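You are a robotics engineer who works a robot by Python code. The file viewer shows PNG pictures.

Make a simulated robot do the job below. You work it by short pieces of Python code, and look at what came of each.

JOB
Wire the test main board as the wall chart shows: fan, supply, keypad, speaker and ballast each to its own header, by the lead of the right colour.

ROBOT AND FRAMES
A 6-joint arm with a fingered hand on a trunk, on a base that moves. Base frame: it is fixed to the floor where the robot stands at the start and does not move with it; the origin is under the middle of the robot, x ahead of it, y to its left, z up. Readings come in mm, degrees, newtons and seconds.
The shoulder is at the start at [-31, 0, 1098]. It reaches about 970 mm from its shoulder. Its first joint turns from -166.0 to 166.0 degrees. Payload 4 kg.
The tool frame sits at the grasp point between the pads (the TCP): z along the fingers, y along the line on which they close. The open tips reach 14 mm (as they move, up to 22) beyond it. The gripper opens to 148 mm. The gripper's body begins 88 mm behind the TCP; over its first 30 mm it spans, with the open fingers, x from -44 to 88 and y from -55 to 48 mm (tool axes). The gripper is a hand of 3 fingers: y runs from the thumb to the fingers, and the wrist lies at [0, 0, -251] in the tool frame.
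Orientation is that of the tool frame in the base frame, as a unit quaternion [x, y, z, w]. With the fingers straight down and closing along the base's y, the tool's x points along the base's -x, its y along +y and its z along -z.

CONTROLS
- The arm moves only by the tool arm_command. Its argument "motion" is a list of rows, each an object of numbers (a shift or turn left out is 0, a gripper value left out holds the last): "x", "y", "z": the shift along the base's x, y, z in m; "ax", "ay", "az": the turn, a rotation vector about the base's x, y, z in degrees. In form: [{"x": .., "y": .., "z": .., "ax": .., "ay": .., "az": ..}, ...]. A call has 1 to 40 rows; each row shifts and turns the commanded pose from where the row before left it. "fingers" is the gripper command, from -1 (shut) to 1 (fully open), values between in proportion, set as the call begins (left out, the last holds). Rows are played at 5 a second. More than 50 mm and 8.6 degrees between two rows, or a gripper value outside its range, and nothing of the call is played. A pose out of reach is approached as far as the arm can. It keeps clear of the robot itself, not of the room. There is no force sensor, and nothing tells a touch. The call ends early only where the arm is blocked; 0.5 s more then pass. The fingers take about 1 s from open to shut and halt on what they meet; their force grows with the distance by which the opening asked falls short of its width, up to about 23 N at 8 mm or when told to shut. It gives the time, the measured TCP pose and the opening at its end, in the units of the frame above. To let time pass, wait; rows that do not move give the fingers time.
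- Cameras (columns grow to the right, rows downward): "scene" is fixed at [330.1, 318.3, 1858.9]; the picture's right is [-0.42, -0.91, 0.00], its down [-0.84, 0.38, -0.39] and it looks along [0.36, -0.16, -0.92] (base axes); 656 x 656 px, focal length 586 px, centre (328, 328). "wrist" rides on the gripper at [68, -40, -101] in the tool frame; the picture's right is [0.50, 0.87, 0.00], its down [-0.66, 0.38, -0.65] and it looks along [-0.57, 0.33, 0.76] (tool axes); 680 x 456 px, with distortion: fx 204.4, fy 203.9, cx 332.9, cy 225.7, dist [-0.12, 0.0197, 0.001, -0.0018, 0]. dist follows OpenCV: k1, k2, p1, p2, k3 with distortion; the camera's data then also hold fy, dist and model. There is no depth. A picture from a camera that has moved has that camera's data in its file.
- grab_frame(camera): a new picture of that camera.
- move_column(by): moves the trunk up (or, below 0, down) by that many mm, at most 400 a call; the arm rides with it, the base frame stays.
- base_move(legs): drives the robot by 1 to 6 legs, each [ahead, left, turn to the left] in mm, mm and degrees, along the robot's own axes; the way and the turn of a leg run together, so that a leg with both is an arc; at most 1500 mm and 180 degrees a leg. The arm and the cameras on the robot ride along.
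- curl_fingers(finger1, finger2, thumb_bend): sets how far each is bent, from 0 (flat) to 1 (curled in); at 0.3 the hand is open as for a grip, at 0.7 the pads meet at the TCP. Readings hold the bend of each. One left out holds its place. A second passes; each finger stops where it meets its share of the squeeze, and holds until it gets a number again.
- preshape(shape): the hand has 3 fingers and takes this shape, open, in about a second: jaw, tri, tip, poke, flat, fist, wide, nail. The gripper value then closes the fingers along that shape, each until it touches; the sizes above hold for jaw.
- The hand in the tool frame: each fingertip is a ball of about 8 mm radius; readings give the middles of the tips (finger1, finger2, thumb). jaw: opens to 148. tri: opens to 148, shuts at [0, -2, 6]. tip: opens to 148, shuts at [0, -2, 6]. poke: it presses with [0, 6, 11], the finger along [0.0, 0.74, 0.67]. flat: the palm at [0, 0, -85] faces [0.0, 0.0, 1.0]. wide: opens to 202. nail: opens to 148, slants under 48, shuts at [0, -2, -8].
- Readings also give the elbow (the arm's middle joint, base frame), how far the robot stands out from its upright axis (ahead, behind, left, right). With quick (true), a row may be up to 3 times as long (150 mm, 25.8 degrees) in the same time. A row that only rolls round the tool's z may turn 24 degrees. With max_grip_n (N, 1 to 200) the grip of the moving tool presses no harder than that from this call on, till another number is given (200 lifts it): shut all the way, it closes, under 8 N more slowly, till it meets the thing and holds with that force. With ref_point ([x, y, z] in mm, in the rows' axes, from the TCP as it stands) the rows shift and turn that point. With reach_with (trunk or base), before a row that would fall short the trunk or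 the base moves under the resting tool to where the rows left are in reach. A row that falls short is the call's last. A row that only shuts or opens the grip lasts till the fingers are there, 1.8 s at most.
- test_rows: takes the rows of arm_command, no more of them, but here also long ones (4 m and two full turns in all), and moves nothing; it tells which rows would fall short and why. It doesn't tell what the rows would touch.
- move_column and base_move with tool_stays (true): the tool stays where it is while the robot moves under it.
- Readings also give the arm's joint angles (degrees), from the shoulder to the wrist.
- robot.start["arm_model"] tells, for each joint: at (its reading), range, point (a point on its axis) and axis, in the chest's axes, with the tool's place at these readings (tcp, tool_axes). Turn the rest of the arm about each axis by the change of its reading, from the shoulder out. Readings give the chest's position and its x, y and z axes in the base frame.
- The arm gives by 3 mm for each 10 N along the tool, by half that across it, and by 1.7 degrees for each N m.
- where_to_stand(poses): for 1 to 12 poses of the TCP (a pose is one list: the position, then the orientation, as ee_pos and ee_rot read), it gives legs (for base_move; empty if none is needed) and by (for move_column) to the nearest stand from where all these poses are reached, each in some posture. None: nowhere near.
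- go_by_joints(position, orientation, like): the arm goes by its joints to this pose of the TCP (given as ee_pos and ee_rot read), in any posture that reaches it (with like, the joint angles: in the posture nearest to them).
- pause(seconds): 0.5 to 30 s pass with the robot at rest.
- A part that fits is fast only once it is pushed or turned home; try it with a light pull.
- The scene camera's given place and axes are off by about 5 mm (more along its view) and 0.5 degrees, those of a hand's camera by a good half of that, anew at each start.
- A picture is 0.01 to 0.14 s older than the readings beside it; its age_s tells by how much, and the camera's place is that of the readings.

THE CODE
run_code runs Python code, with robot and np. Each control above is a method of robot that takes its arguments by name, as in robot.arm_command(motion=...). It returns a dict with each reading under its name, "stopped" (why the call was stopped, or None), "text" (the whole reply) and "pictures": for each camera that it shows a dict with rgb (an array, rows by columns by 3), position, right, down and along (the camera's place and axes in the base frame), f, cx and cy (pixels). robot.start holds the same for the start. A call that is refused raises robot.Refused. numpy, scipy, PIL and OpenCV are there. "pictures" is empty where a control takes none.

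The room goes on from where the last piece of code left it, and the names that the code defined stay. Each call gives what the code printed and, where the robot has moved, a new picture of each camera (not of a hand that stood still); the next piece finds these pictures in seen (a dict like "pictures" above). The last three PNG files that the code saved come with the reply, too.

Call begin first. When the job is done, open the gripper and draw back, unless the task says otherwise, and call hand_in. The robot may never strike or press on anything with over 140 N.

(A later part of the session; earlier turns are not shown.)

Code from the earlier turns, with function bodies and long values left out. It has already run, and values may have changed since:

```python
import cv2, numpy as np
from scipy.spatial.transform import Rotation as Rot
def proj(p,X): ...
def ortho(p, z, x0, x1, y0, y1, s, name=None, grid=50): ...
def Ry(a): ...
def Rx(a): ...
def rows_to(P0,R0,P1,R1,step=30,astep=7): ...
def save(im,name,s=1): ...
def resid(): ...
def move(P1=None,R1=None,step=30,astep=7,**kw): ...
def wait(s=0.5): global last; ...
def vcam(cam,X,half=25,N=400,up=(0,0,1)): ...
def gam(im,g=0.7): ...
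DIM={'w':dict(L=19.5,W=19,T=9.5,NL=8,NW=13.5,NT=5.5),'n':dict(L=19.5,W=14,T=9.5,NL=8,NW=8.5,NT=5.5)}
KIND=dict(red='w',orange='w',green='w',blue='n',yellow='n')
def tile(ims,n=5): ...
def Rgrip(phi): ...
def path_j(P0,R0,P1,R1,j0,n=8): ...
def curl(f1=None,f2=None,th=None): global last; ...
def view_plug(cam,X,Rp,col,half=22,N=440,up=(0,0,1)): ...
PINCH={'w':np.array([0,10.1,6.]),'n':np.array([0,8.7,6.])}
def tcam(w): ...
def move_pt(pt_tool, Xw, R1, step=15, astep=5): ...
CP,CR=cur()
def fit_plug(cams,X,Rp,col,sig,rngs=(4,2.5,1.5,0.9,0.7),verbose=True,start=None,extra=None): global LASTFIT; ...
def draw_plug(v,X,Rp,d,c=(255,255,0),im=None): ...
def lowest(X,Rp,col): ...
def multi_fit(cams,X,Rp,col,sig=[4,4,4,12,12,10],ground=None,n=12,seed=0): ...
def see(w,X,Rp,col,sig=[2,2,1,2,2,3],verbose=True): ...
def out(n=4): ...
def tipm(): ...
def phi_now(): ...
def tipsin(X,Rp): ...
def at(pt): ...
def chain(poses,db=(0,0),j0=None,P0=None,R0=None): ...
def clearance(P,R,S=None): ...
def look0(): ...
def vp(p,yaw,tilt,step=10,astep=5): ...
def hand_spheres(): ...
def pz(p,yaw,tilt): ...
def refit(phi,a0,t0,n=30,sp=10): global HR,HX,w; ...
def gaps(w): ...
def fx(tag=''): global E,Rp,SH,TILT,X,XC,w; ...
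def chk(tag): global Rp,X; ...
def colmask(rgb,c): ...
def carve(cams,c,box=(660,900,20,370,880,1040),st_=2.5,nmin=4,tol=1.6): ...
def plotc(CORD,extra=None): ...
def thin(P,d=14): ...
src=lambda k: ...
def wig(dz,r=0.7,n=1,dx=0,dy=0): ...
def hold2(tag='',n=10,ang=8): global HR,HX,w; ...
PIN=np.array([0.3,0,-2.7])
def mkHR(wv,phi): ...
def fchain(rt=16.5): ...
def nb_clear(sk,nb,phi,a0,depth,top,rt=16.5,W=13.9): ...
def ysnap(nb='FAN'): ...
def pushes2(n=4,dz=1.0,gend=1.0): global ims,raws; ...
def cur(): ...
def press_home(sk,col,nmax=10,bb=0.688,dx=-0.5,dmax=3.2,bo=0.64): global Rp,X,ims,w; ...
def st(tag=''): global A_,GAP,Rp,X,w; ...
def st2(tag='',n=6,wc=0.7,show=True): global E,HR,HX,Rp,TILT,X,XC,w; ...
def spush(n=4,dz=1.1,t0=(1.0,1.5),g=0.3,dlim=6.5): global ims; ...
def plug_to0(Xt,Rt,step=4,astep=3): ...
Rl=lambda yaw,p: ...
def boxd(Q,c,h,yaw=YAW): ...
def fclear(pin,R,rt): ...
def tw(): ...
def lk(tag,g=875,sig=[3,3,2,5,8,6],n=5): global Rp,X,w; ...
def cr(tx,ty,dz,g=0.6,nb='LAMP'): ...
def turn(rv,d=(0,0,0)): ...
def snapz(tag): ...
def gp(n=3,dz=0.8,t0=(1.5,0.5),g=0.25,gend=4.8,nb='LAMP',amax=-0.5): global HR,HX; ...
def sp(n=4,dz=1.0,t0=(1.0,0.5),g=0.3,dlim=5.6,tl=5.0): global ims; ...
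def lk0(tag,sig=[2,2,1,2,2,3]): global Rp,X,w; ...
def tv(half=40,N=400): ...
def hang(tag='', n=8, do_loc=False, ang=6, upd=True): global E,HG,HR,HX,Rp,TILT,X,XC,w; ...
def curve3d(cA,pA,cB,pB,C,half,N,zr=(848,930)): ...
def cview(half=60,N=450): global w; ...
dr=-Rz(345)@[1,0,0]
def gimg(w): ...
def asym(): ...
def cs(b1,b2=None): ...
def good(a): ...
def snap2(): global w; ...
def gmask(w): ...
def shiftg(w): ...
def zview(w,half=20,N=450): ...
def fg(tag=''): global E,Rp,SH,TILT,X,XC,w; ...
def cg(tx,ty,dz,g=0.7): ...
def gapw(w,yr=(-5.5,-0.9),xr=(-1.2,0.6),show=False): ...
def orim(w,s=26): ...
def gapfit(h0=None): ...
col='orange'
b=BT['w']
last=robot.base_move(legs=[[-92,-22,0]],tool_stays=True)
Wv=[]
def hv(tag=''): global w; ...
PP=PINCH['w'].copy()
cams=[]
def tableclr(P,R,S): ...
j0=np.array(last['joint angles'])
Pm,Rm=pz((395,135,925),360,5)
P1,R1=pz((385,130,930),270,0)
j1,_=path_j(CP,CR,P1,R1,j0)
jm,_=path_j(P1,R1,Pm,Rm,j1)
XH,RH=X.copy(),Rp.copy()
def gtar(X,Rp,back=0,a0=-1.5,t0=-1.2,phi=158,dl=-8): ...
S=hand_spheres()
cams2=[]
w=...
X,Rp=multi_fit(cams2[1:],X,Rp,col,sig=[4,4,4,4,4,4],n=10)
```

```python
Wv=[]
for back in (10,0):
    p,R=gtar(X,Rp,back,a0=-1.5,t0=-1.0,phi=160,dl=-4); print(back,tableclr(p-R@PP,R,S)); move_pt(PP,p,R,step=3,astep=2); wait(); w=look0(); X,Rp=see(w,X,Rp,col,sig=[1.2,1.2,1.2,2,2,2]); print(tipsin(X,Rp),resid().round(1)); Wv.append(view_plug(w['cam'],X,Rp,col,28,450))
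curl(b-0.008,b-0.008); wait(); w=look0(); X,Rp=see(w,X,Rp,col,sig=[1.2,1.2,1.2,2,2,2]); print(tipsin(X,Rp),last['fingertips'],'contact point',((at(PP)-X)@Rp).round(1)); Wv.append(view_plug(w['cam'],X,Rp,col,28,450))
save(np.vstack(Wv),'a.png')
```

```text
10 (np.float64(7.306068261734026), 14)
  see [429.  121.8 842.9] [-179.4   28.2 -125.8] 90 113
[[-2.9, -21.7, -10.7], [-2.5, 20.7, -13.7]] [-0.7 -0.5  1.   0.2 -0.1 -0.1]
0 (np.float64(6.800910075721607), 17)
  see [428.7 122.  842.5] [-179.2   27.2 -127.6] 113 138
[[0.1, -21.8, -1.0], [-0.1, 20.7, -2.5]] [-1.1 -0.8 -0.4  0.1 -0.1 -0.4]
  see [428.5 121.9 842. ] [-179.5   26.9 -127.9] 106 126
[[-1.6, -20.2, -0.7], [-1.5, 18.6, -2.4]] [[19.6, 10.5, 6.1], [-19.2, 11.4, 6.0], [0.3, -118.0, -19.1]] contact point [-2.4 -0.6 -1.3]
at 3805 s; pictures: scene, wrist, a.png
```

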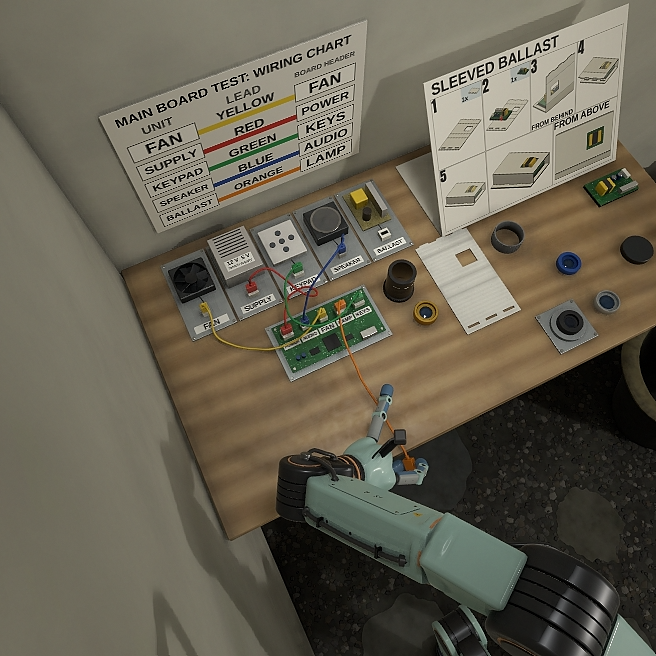

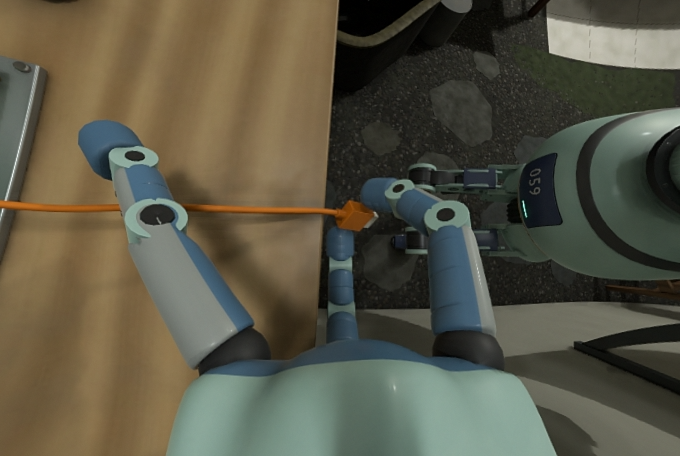

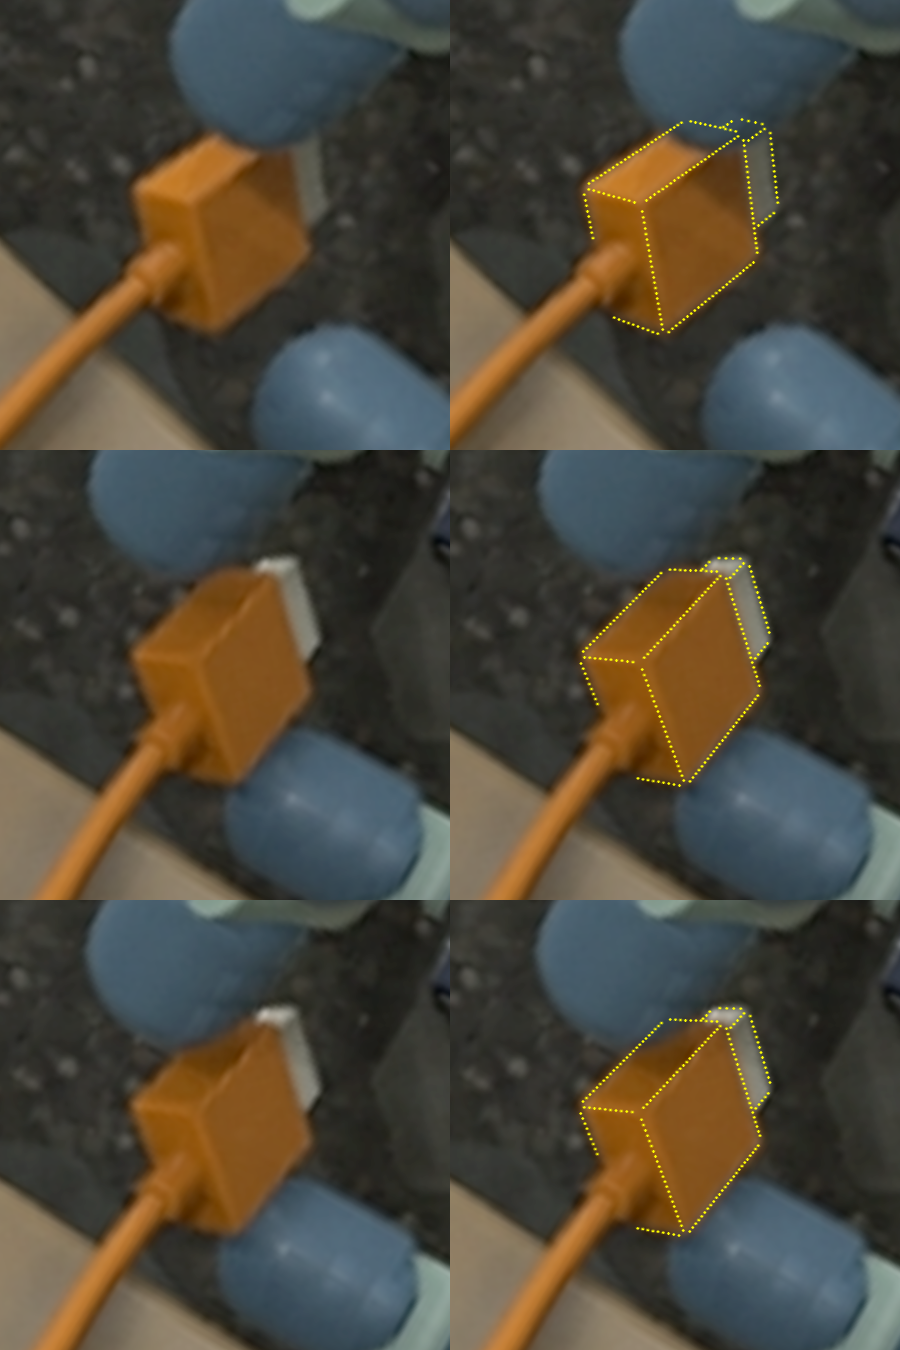

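```python
move(CP+Rp@[0.6,0.5,0.1]); ims=[];raws=[]
curl(b+0.030,b+0.030); wait(); w=look0(); print(last['fingertips'],last['bend'])
PP=tipm(); PIN[:]=[-1.8,0,-1.0]; HR=Rgrip(160); HX=PP-HR@PIN; hold2('closed',n=8,ang=4)
p0=CP+CR@PP; move(CP+[-2,0,18],step=4)
vp((433,122,866),362,0,step=5,astep=4); wait(); hold2('upright',n=8,ang=4); print(last['joint angles'])
out(2)
```

```text
[[16.0, 7.3, 6.8], [-15.4, 7.7, 6.7], [0.3, -118.0, -19.1]] [0.65, 0.65, 0.14]
closed phi 160.4 w [-1.  0. -0.] tips [[-2.1, -16.2, -2.4], [-1.8, 15.2, -2.6]] inl 63 X [431.3 119.9 841.2] [-179.7   27.9 -129.9] [[16.0, 7.3, 6.8], [-15.4, 7.7, 6.7]] d [0. 0. 0.]
upright phi 159.4 w [-1.   -0.02  0.02] tips [[-2.1, -15.1, -1.3], [-1.3, 15.5, -2.3]] inl 67 X [432.  122.1 863.7] [-179.    20.6 -178.9] [[15.3, 7.4, 6.8], [-15.4, 7.7, 6.7]] d [0. 0. 0.]
[-14.0, 17.4, 0.0, 96.1, -3.6, 55.1, -164.9]
at 3811 s; pictures: scene, wrist, a.png
```

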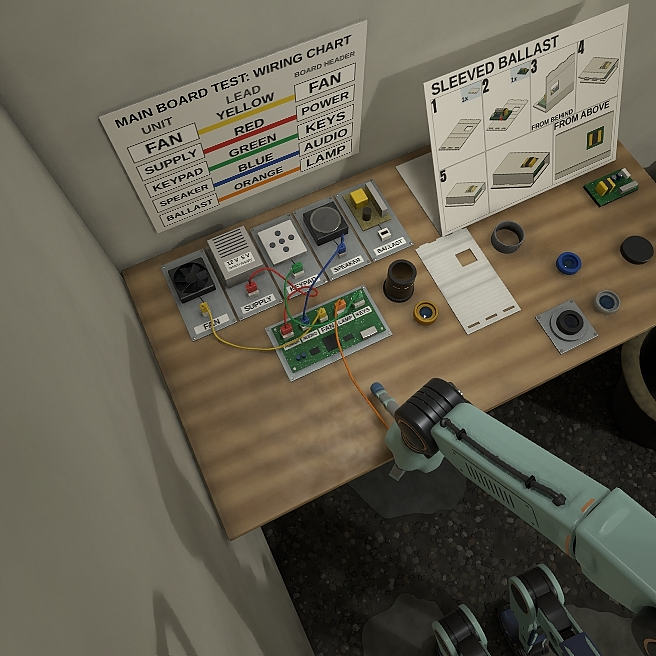

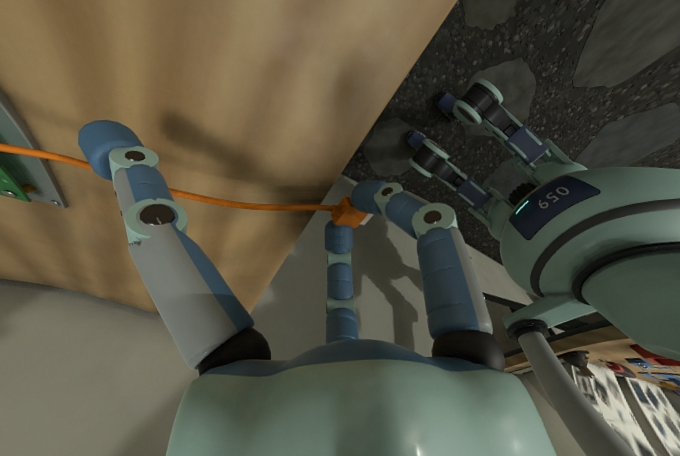

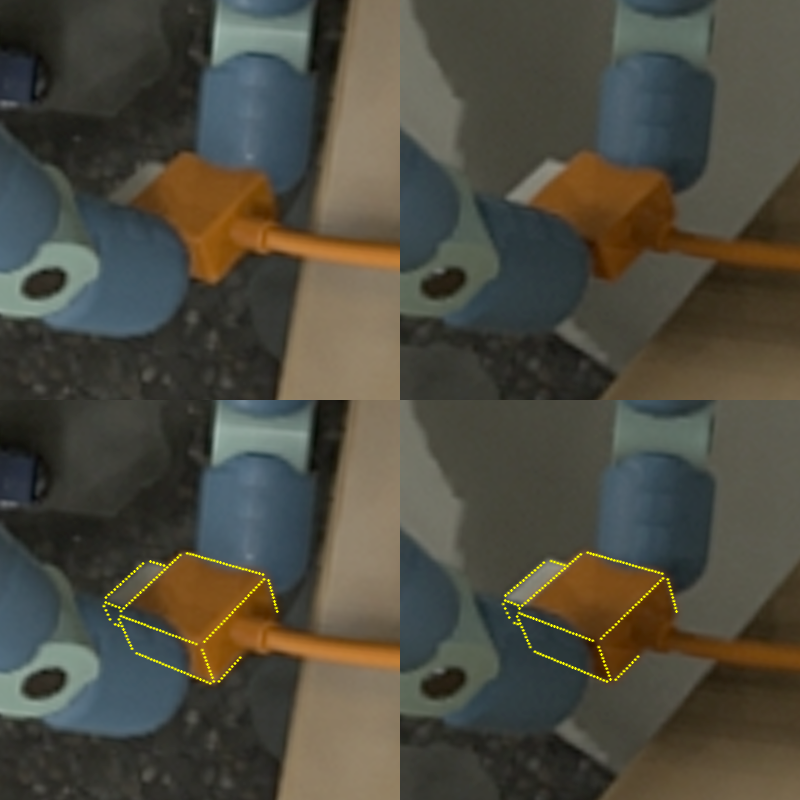

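```python
def edge_x(w,z=850.3,ys=(62,72,82,92)):
    xs=np.arange(435,470,0.25); o=[]
    for y in ys:
        uv=proj(w['cam'],np.c_[xs,np.full(len(xs),y),np.full(len(xs),z)]).astype(np.float32); f=cv2.remap(w['cam']['rgb'].astype(np.float32),uv[:,0][None],uv[:,1][None],cv2.INTER_LINEAR)[0]
        r=f[:,0]-f[:,2]; lo,hi=r[:12].mean(),r[-30:].mean(); i=np.argmax(r>(lo+hi)/2); o.append(xs[i]-0.0375*(122-y))
    return np.round(o,2)
ims=[];raws=[]
vp((438.5,122,859),362,-1,step=3); wait(); hold2('ready',n=6,ang=3); print(edge_x(w),edge_x(w,ys=(150,165,180)),at(PP).round(1),at(np.array(last['fingertips'][2])).round(1))
out(1); save(ortho(w['cam'],850.3,420,480,50,190,6,grid=10),'b.png')
```

```text
ready phi 160.0 w [-1.   -0.01  0.01] tips [[-1.9, -15.2, -1.6], [-1.6, 15.5, -2.2]] inl 69 X [437.4 122.1 856.6] [-178.2   19.  -179.3] [[15.3, 7.4, 6.8], [-15.4, 7.7, 6.7]] d [0. 0. 0.]
[450.5  450.88 451.   451.38] [444.05 452.36 451.92] [438.5 122.  859. ] [564.4 126.4 882.7]
at 3813 s; pictures: scene, wrist, a.png, b.png
```

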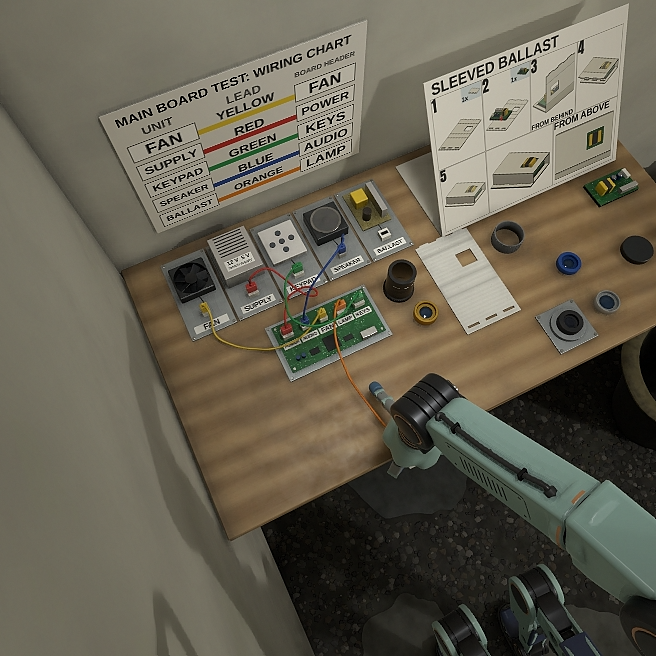

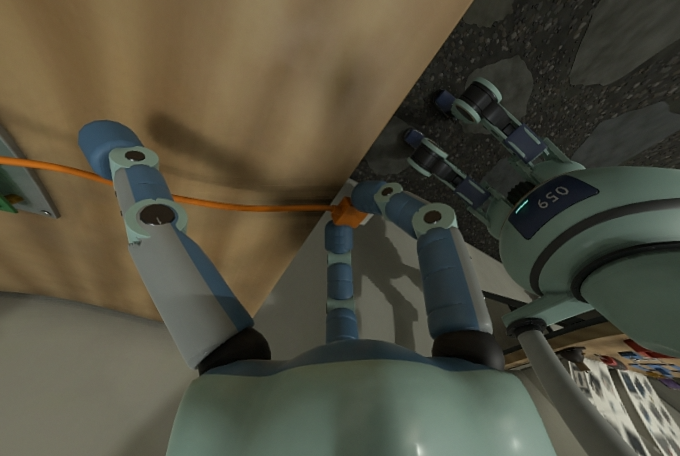

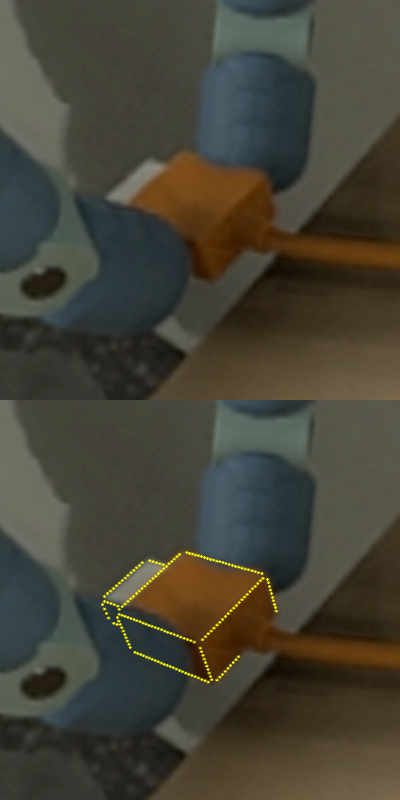

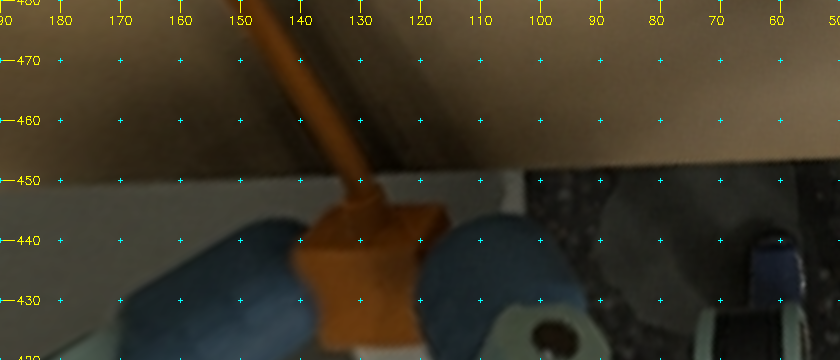

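```python
ims=[];raws=[]
def swv(d,tag=''):
    global HR,HX
    move(CP+d,step=1.0); wait()
    best=None; w_=look0(); tc=tcam(w_); mt=tipm()
    for dphi in (0,-8,-16,-26):
        R1=HR@Ry(dphi); X1=mt-R1@PIN
        X2,R2=fit_plug(tc,X1,R1,col,[2,2,2,3,7,3],rngs=(2.5,1.5,1,0.7),verbose=False,extra=lambda X,R:[((mt-X)@R[:,1])/0.5])
        if best is None or LASTFIT['inl']>best[0]: best=(LASTFIT['inl'],X2,R2)
    _,HX,HR=best; PIN[:]=(mt-HX)@HR; globals()['w']=w_
    print(tag,'pinch',at(mt).round(1),'phi %.1f'%(phi_now()%360),'w',HR[:,1].round(2),'pin',PIN.round(1),'inl',best[0],last['fingertips'][:2],resid()[:3].round(1),'edge',edge_x(w_,ys=(72,92)))
    v=vcam(tc,[0,7,8],30,400,(0,0,-1)); v['rgb']=gam(v['rgb'],0.65); raws.append(v['rgb'].copy()); ims.append(draw_plug(v,HX,HR,DIM[KIND[col]]))
print((HR@Ry(-8))[:,0].round(2),HR[:,0].round(2))
swv([0.4,0,-7])
for i in range(3): swv([0,0,-1.5])
out(4)
```

```text
[-0.    0.88  0.47] [-0.    0.94  0.34]
 pinch [438.8 122.3 852. ] phi 160.3 w [-1.   -0.01  0.01] pin [-2.  -0.  -2.1] inl 70 [[15.3, 7.4, 6.8], [-15.4, 7.7, 6.7]] [1.2 0.  0.4] edge [450.12 449.88]
 pinch [438.8 122.3 850.5] phi 160.2 w [-1.   -0.01  0.01] pin [-1.9 -0.  -2.1] inl 71 [[15.3, 7.4, 6.8], [-15.4, 7.7, 6.7]] [ 0.6 -0.9 -0.8] edge [451.12 450.62]
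 pinch [438.8 122.3 849. ] phi 158.4 w [-1.   -0.    0.01] pin [-2.  -0.  -2.2] inl 70 [[15.3, 7.4, 6.8], [-15.4, 7.7, 6.7]] [ 0.9 -1.4  0.2] edge [450.12 449.62]
 pinch [439.2 122.3 847.6] phi 152.0 w [-1.   -0.01  0.01] pin [-2.3 -0.1 -1.6] inl 61 [[15.3, 7.4, 6.8], [-15.2, 6.9, 6.4]] [ 0.3 -0.6 -1.2] edge [449.88 449.62]
at 3820 s; pictures: scene, wrist, a.png
```

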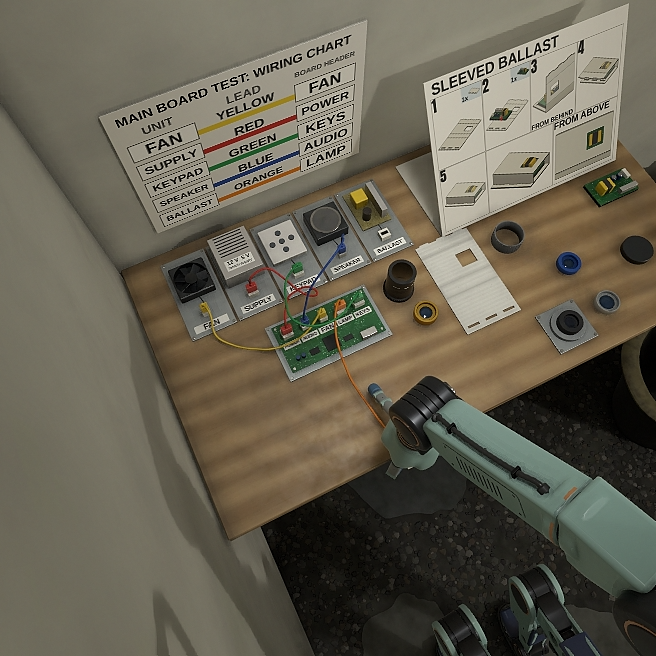

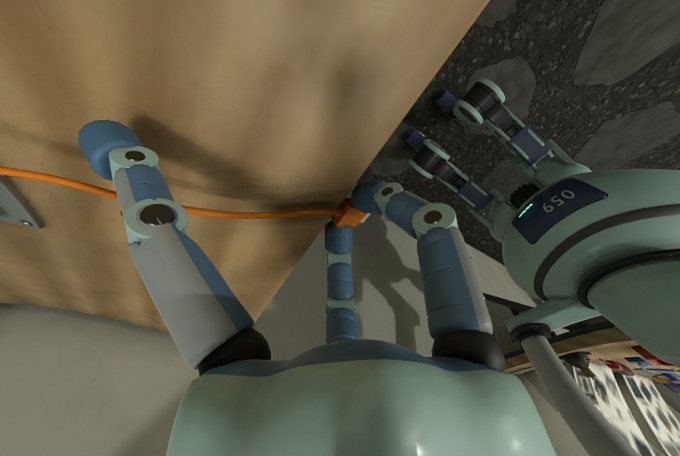

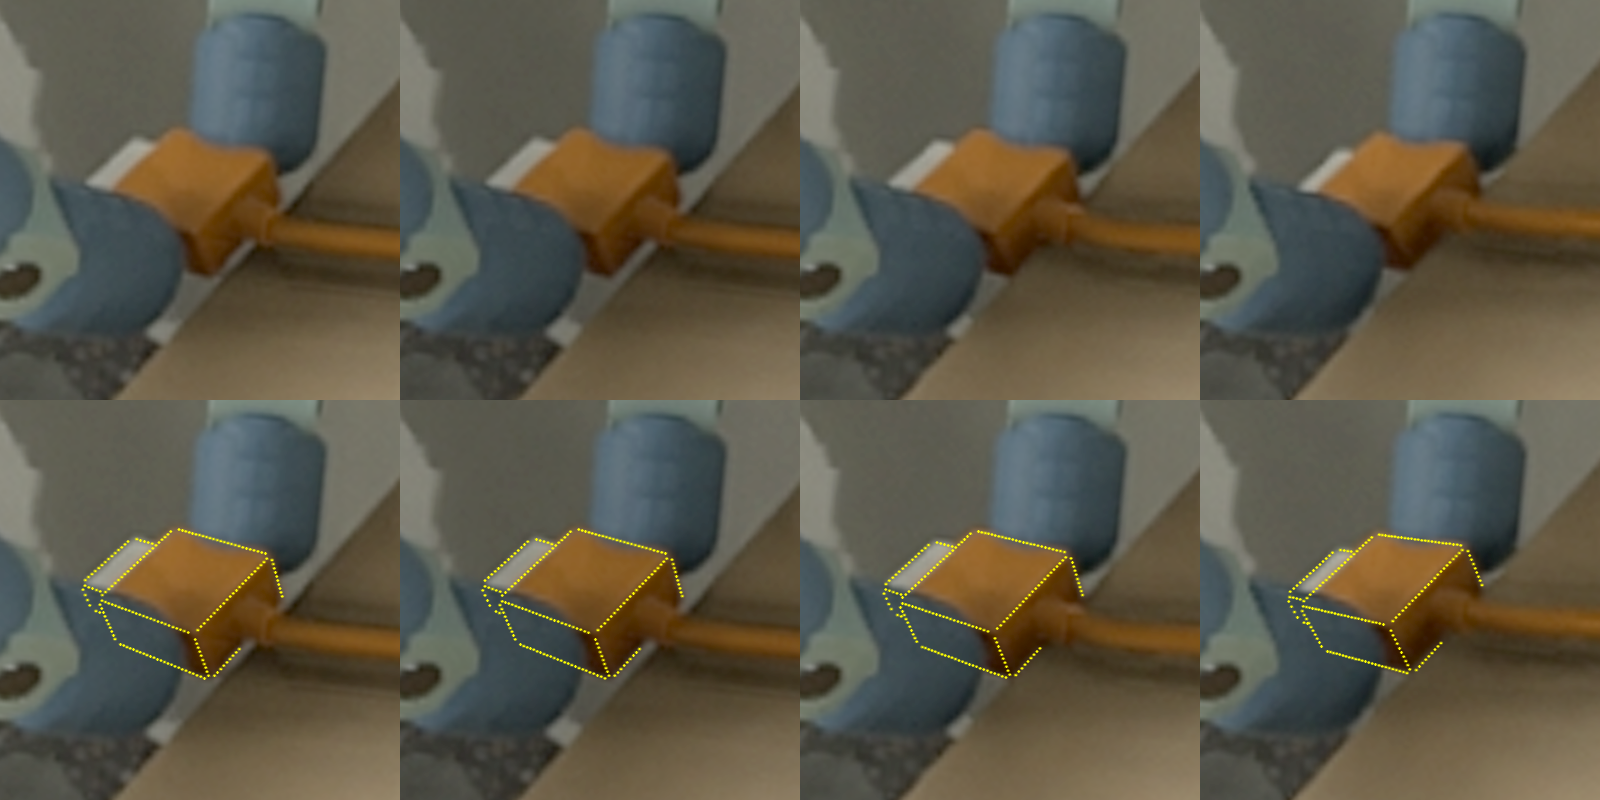

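```python
ims=[];raws=[]
for d_ in ([-0.6,0,-1.4],[0,0,-1.5],[0,0,-1.5],[0.3,0,-1.5]):
    swv(d_)
    if abs(PIN[2])>3.3 or abs(HR[1,1])>0.15: break
out(4)
```

```text
pinch [438.6 122.3 846.2] phi 150.9 w [-1.   -0.01  0.01] pin [-2.   0.  -1.5] inl 67 [[15.3, 7.4, 6.8], [-15.2, 6.9, 6.4]] [ 0.9 -0.3  0.7] edge [450.38 450.38]
 pinch [438.5 122.4 844.8] phi 143.2 w [-1.   -0.02 -0.  ] pin [-1.6  0.1 -1.4] inl 56 [[15.1, 7.6, 6.7], [-15.2, 6.9, 6.4]] [ 1.5 -0.9  0.1] edge [449.88 450.12]
 pinch [438.5 122.4 843.3] phi 143.1 w [-1.   -0.01 -0.01] pin [-1.4  0.2 -1.3] inl 55 [[15.1, 7.6, 6.7], [-15.2, 6.9, 6.4]] [ 1.4 -0.3  0.8] edge [450.12 450.38]
 pinch [438.6 121.9 841.8] phi 138.5 w [-1.   -0.02  0.  ] pin [-1.   0.1 -0.8] inl 51 [[15.1, 7.6, 6.7], [-14.3, 7.4, 6.4]] [0.4 0.5 0.1] edge [450.38 450.62]
at 3825 s; pictures: scene, wrist, a.png
```

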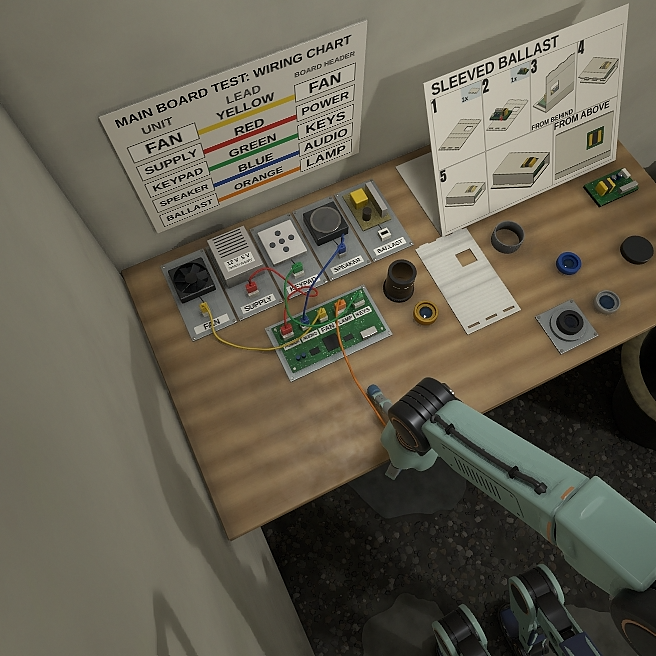

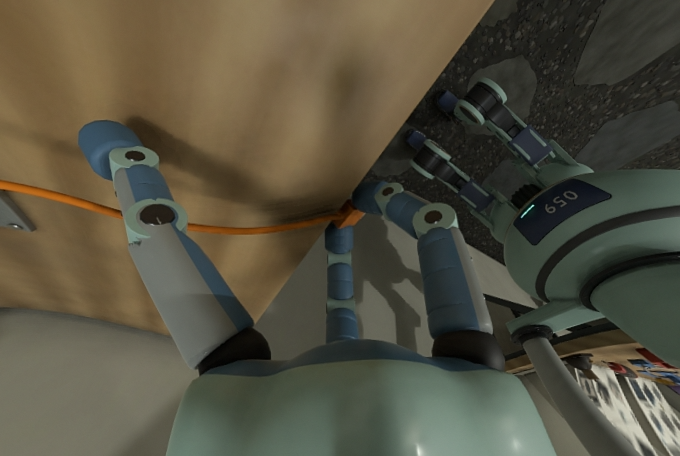

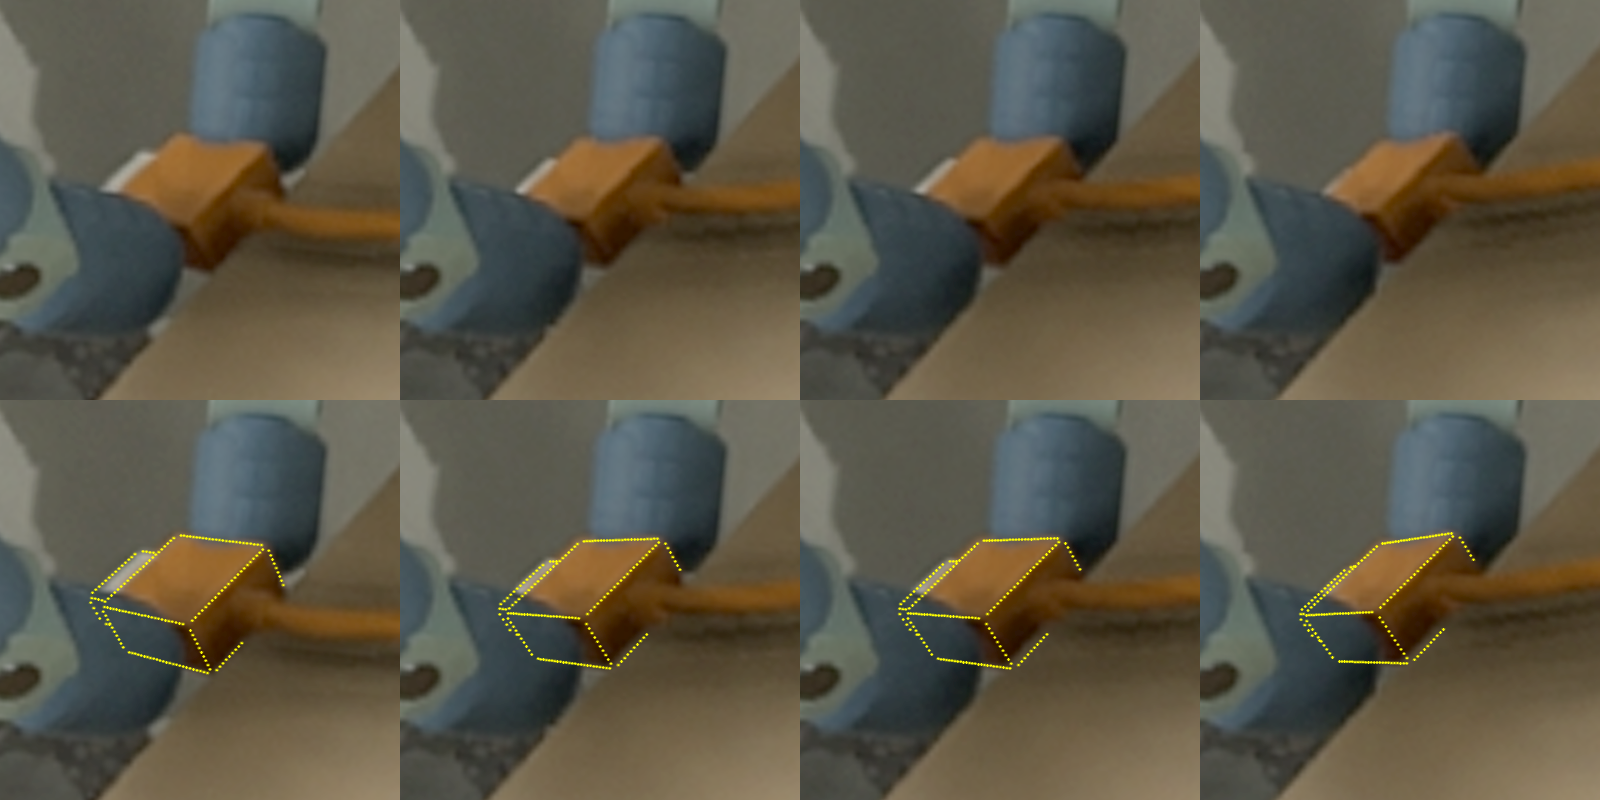

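```python
ims=[];raws=[]
for d_ in ([0.8,0,-1.1],[0.8,0,-1.1],[0.8,0,-1.0],[0.7,0,-0.8]):
    swv(d_); print('    thumb z %.1f'%at(np.array(last['fingertips'][2]))[2])
    if PIN[2]>1.3 or abs(HR[1,1])>0.15: break
out(4)
```

```text
pinch [438.9 121.6 841. ] phi 133.4 w [-1.   -0.    0.02] pin [-1.1  0.  -0.7] inl 54 [[15.4, 7.7, 6.6], [-14.1, 8.3, 5.9]] [1.3 0.  0.6] edge [450.12 450.62]
    thumb z 864.2
 pinch [439.7 121.6 839.9] phi 111.5 w [-1.   -0.03  0.03] pin [-0.6 -0.   0. ] inl 44 [[15.4, 7.7, 6.6], [-14.1, 8.3, 5.9]] [ 1.  -2.1 -0.1] edge [450.12 450.62]
    thumb z 863.1
 pinch [440.5 121.6 838.9] phi 114.2 w [-1.   -0.03  0.04] pin [-0.7  0.   0.4] inl 35 [[15.4, 7.7, 6.6], [-14.1, 8.3, 5.9]] [ 0.4 -1.2 -0.2] edge [450.62 451.12]
    thumb z 862.1
 pinch [440.5 122.3 838.3] phi 109.5 w [-1.   -0.04  0.02] pin [-1.   0.1  1.4] inl 36 [[14.0, 9.0, 6.3], [-14.1, 8.3, 5.9]] [ 0.2 -0.4 -0.9] edge [450.88 451.12]
    thumb z 861.3
at 3830 s; pictures: scene, wrist, a.png
```

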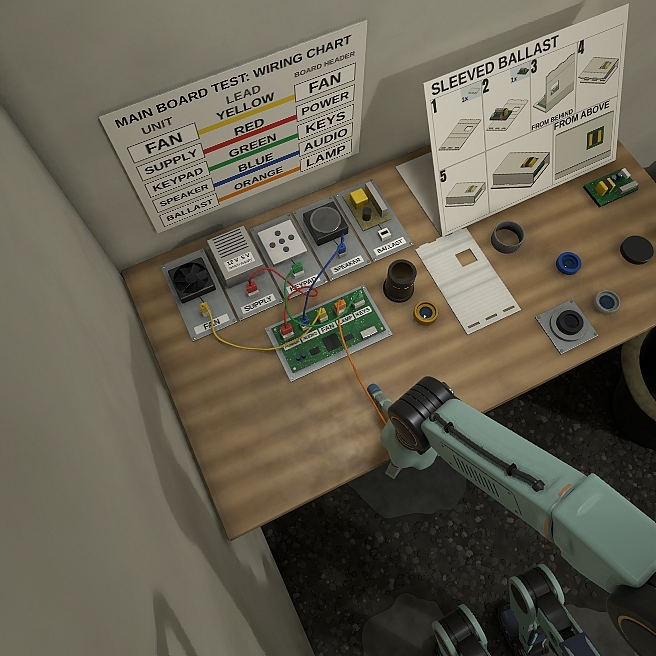

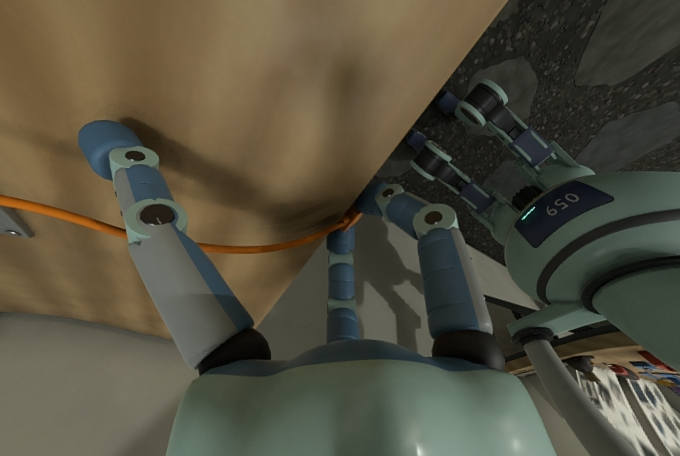

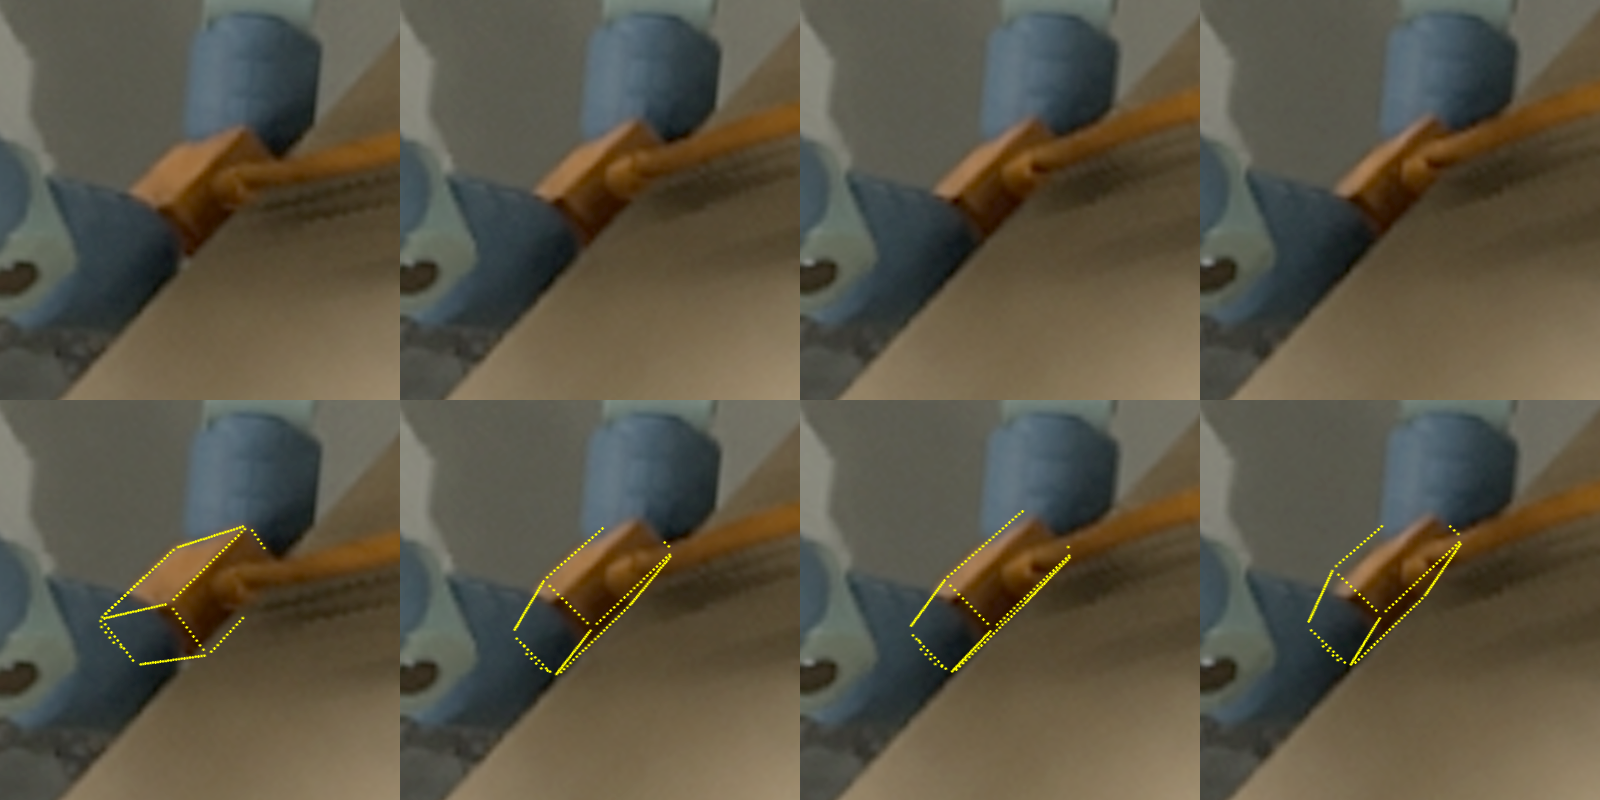

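```python
move(CP+[-4,0,4],step=2); move(CP+[0,0,24],step=4); move(CP+[14,0,12],step=4); wait()
refit(120,-1,0,n=24,sp=7); print(last['fingertips'],last['bend'],HX.round(1),phi_now())
```

```text
62 phi 131.8 [[-2.2, -13.5, -0.6], [-2.6, 14.4, -1.1]] [-1.   -0.    0.03]
62 phi 131.6 [[-2.5, -13.6, -0.8], [-2.8, 14.2, -1.1]] [-1.    0.    0.02]
62 phi 131.7 [[-2.3, -13.5, -0.7], [-2.6, 14.4, -1.0]] [-1.    0.    0.02]
64 phi 131.7 [[-2.5, -13.6, -0.7], [-2.9, 14.2, -1.1]] [-1.    0.    0.03]
[[13.8, 8.2, 5.7], [-14.1, 8.3, 5.9], [0.3, -118.0, -19.1]] [0.65, 0.65, 0.14] [0.2 9.3 8.4] 131.72152509646344
at 3834 s; pictures: scene, wrist, a.png
```

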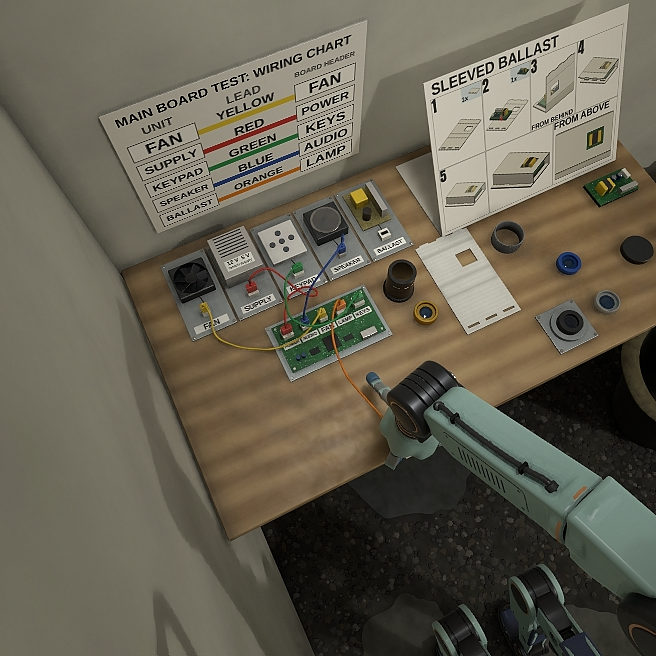

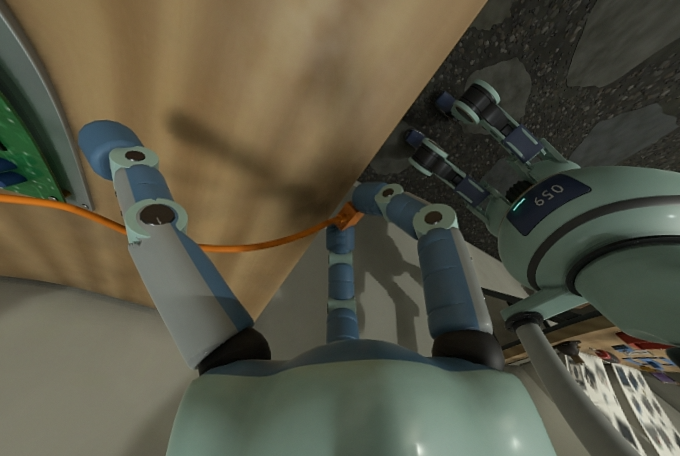

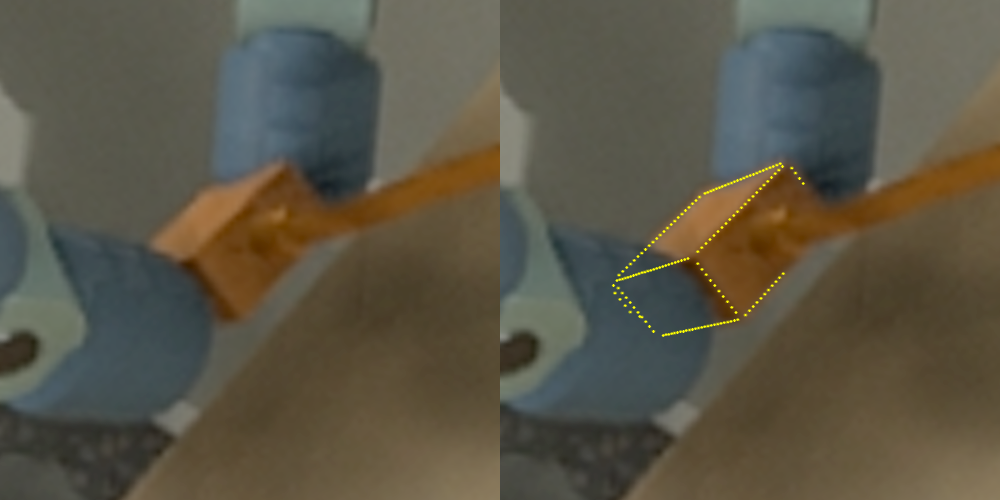

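```python
PP=tipm(); PIN[:]=[-2.6,0,-0.9]; ims=[];raws=[]; S=hand_spheres()
way=[((485,122,895),352,15),((515,125,895),345,45),((520,125,892),345,68),((520,125,868),345,68),((520,125,868),345,30)]
chain([(str(a),pz(*a)) for a in way]); print([round(tableclr(*pz(*a),S)[0],1) for a in way])
ok=True; P0,R0_=CP,CR; rows=[]
for a in way:
    P,R=pz(*a); rows+=rows_to(P0,R0_,P,R,40,8); P0,R0_=P,R
t=robot.test_rows(motion=rows)['text']; print(t[:400])
if 'every row' in t:
    for a in way[:3]: vp(*a,step=8,astep=4)
    wait(); hold2('tilted',n=6,ang=3); print(last['joint angles'],lowest(at(HX),w['TR']@HR,col)); out(1)
```

```text
((485, 122, 895), 352, 15) [ -16.   14.    0.   97.  -13.   44. -147.] e0.0 ring 136
((515, 125, 895), 345, 45) [-24.  12.   0. 114. -84.  30. -70.] e0.0 tube 169
((520, 125, 892), 345, 68) [ -28.   19.    0.  124. -125.   55.  -27.] e0.0 ring 166
((520, 125, 868), 345, 68) [ -27.   22.    0.  125. -127.   57.  -23.] e0.0 ring 165
((520, 125, 868), 345, 30) [ -19.   17.    0.  104.  -44.   30. -111.] e0.0 tube 127
[np.float64(35.9), np.float64(35.9), np.float64(31.7), np.float64(7.7), np.float64(8.9)]
every row is in reach
fingertips at the last pose, as now bent (base frame): [[518.0, 111.0, 868.0], [525.0, 138.0, 868.0], [615.0, 100.0, 952.0]]
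tilted phi 132.1 w [-1.   -0.01  0.01] tips [[-2.7, -13.5, -0.9], [-2.5, 14.4, -1.3]] inl 60 X [521.9 124.  890.1] [-15.1  64.1   0.9] [[13.8, 8.2, 5.7], [-14.1, 8.3, 5.9]] d [0. 0. 0.]
[-27.6, 19.0, 0.0, 124.3, -124.7, 54.4, -26.9] 872.9273322468672
at 3840 s; pictures: scene, wrist, a.png
```

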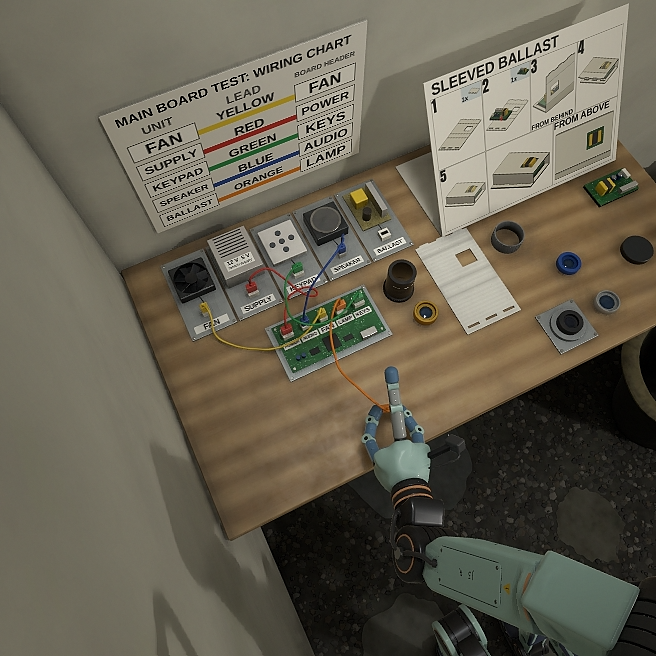

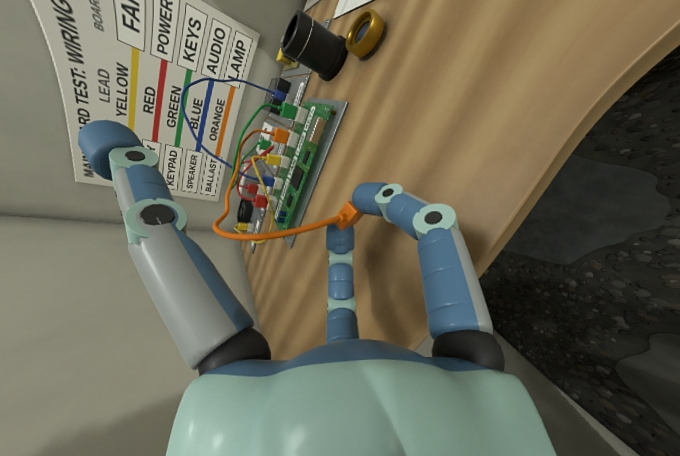

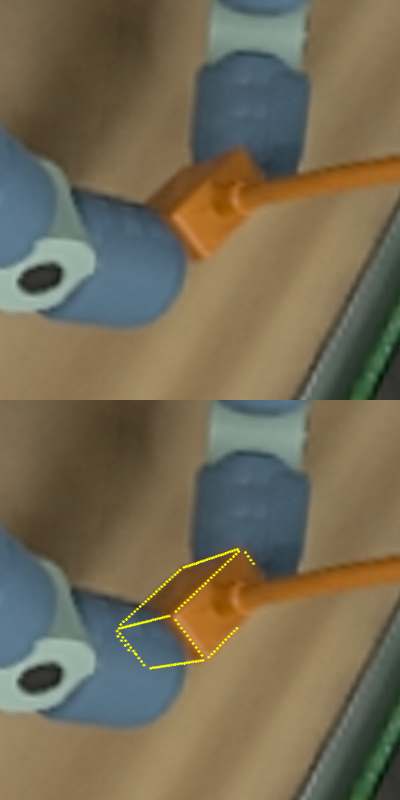

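```python
ims=[];raws=[]
def fitsw(tag=''):
    global HR,HX,w
    best=None; w=look0(); tc=tcam(w); mt=tipm(); tp=np.array(last['fingertips'][:2]); u=tp[1]-tp[0]; u/=np.linalg.norm(u)
    for dphi in (0,-6,-12,-19):
      for R0_ in (HR,Rot.align_vectors([u],[HR[:,1]])[0].as_matrix()@HR):
        R1=R0_@Ry(dphi); X1=mt-R1@PIN
        X2,R2=fit_plug(tc,X1,R1,col,[1.5,2,1.5,2,7,2],rngs=(2.5,1.5,1,0.7),verbose=False,extra=lambda X,R:[((mt-X)@R[:,1])/0.5])
        if best is None or LASTFIT['inl']>best[0]: best=(LASTFIT['inl'],X2,R2)
    _,HX,HR=best; PIN[:]=(mt-HX)@HR
    print(tag,'pinch',at(mt).round(1),'phi %.1f'%(phi_now()%360),'w',HR[:,1].round(2),'pin',PIN.round(1),'inl',best[0],last['fingertips'][:2],resid()[:3].round(1),'low %.1f'%lowest(at(HX),w['TR']@HR,col))
    v=vcam(tc,[0,7,10],28,400,(0,0,-1)); v['rgb']=gam(v['rgb'],0.7); raws.append(v['rgb'].copy()); ims.append(draw_plug(v,HX,HR,DIM[KIND[col]]))
vp((520,125,871.5),345,68,step=4); wait(); fitsw('near'); ph0=phi_now()%360; pp=np.array([520,125,871.5])
for i in range(5):
    pp=pp+dr*1.2+[0,0,-1.1]; vp(pp,345,68,step=1.0); wait(); fitsw('dn')
    if phi_now()%360<ph0-5: break
out(3)
```

```text
near pinch [520.  125.  871.5] phi 131.8 w [-1.   -0.02  0.02] pin [-3.   0.2 -1.1] inl 57 [[13.8, 8.2, 5.7], [-14.1, 8.3, 5.9]] [ 2.1 -0.6 -1.1] low 852.2
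dn pinch [518.8 125.3 870.4] phi 131.8 w [-1.   -0.01  0.01] pin [-3.1  0.3 -1.1] inl 50 [[13.8, 8.2, 5.7], [-14.1, 8.3, 5.9]] [ 1.  -0.6 -0.8] low 850.9
dn pinch [517.7 125.6 869.3] phi 132.1 w [-1.   -0.02  0.01] pin [-3.   0.2 -1.1] inl 45 [[13.8, 8.2, 5.7], [-14.1, 8.3, 5.9]] [ 1.4 -0.5 -1. ] low 849.9
dn pinch [516.5 125.9 868.2] phi 131.7 w [-1.   -0.01  0.01] pin [-3.1  0.2 -1.1] inl 50 [[13.8, 8.2, 5.7], [-14.1, 8.3, 5.9]] [ 1.9 -0.2 -1.2] low 848.8
dn pinch [515.4 126.2 867.1] phi 118.6 w [-1.   -0.01  0.  ] pin [-3.8  0.1 -2.2] inl 48 [[13.8, 8.2, 5.7], [-14.1, 8.3, 5.9]] [-0.   0.9 -0.2] low 850.1
at 3846 s; pictures: scene, wrist, a.png
```

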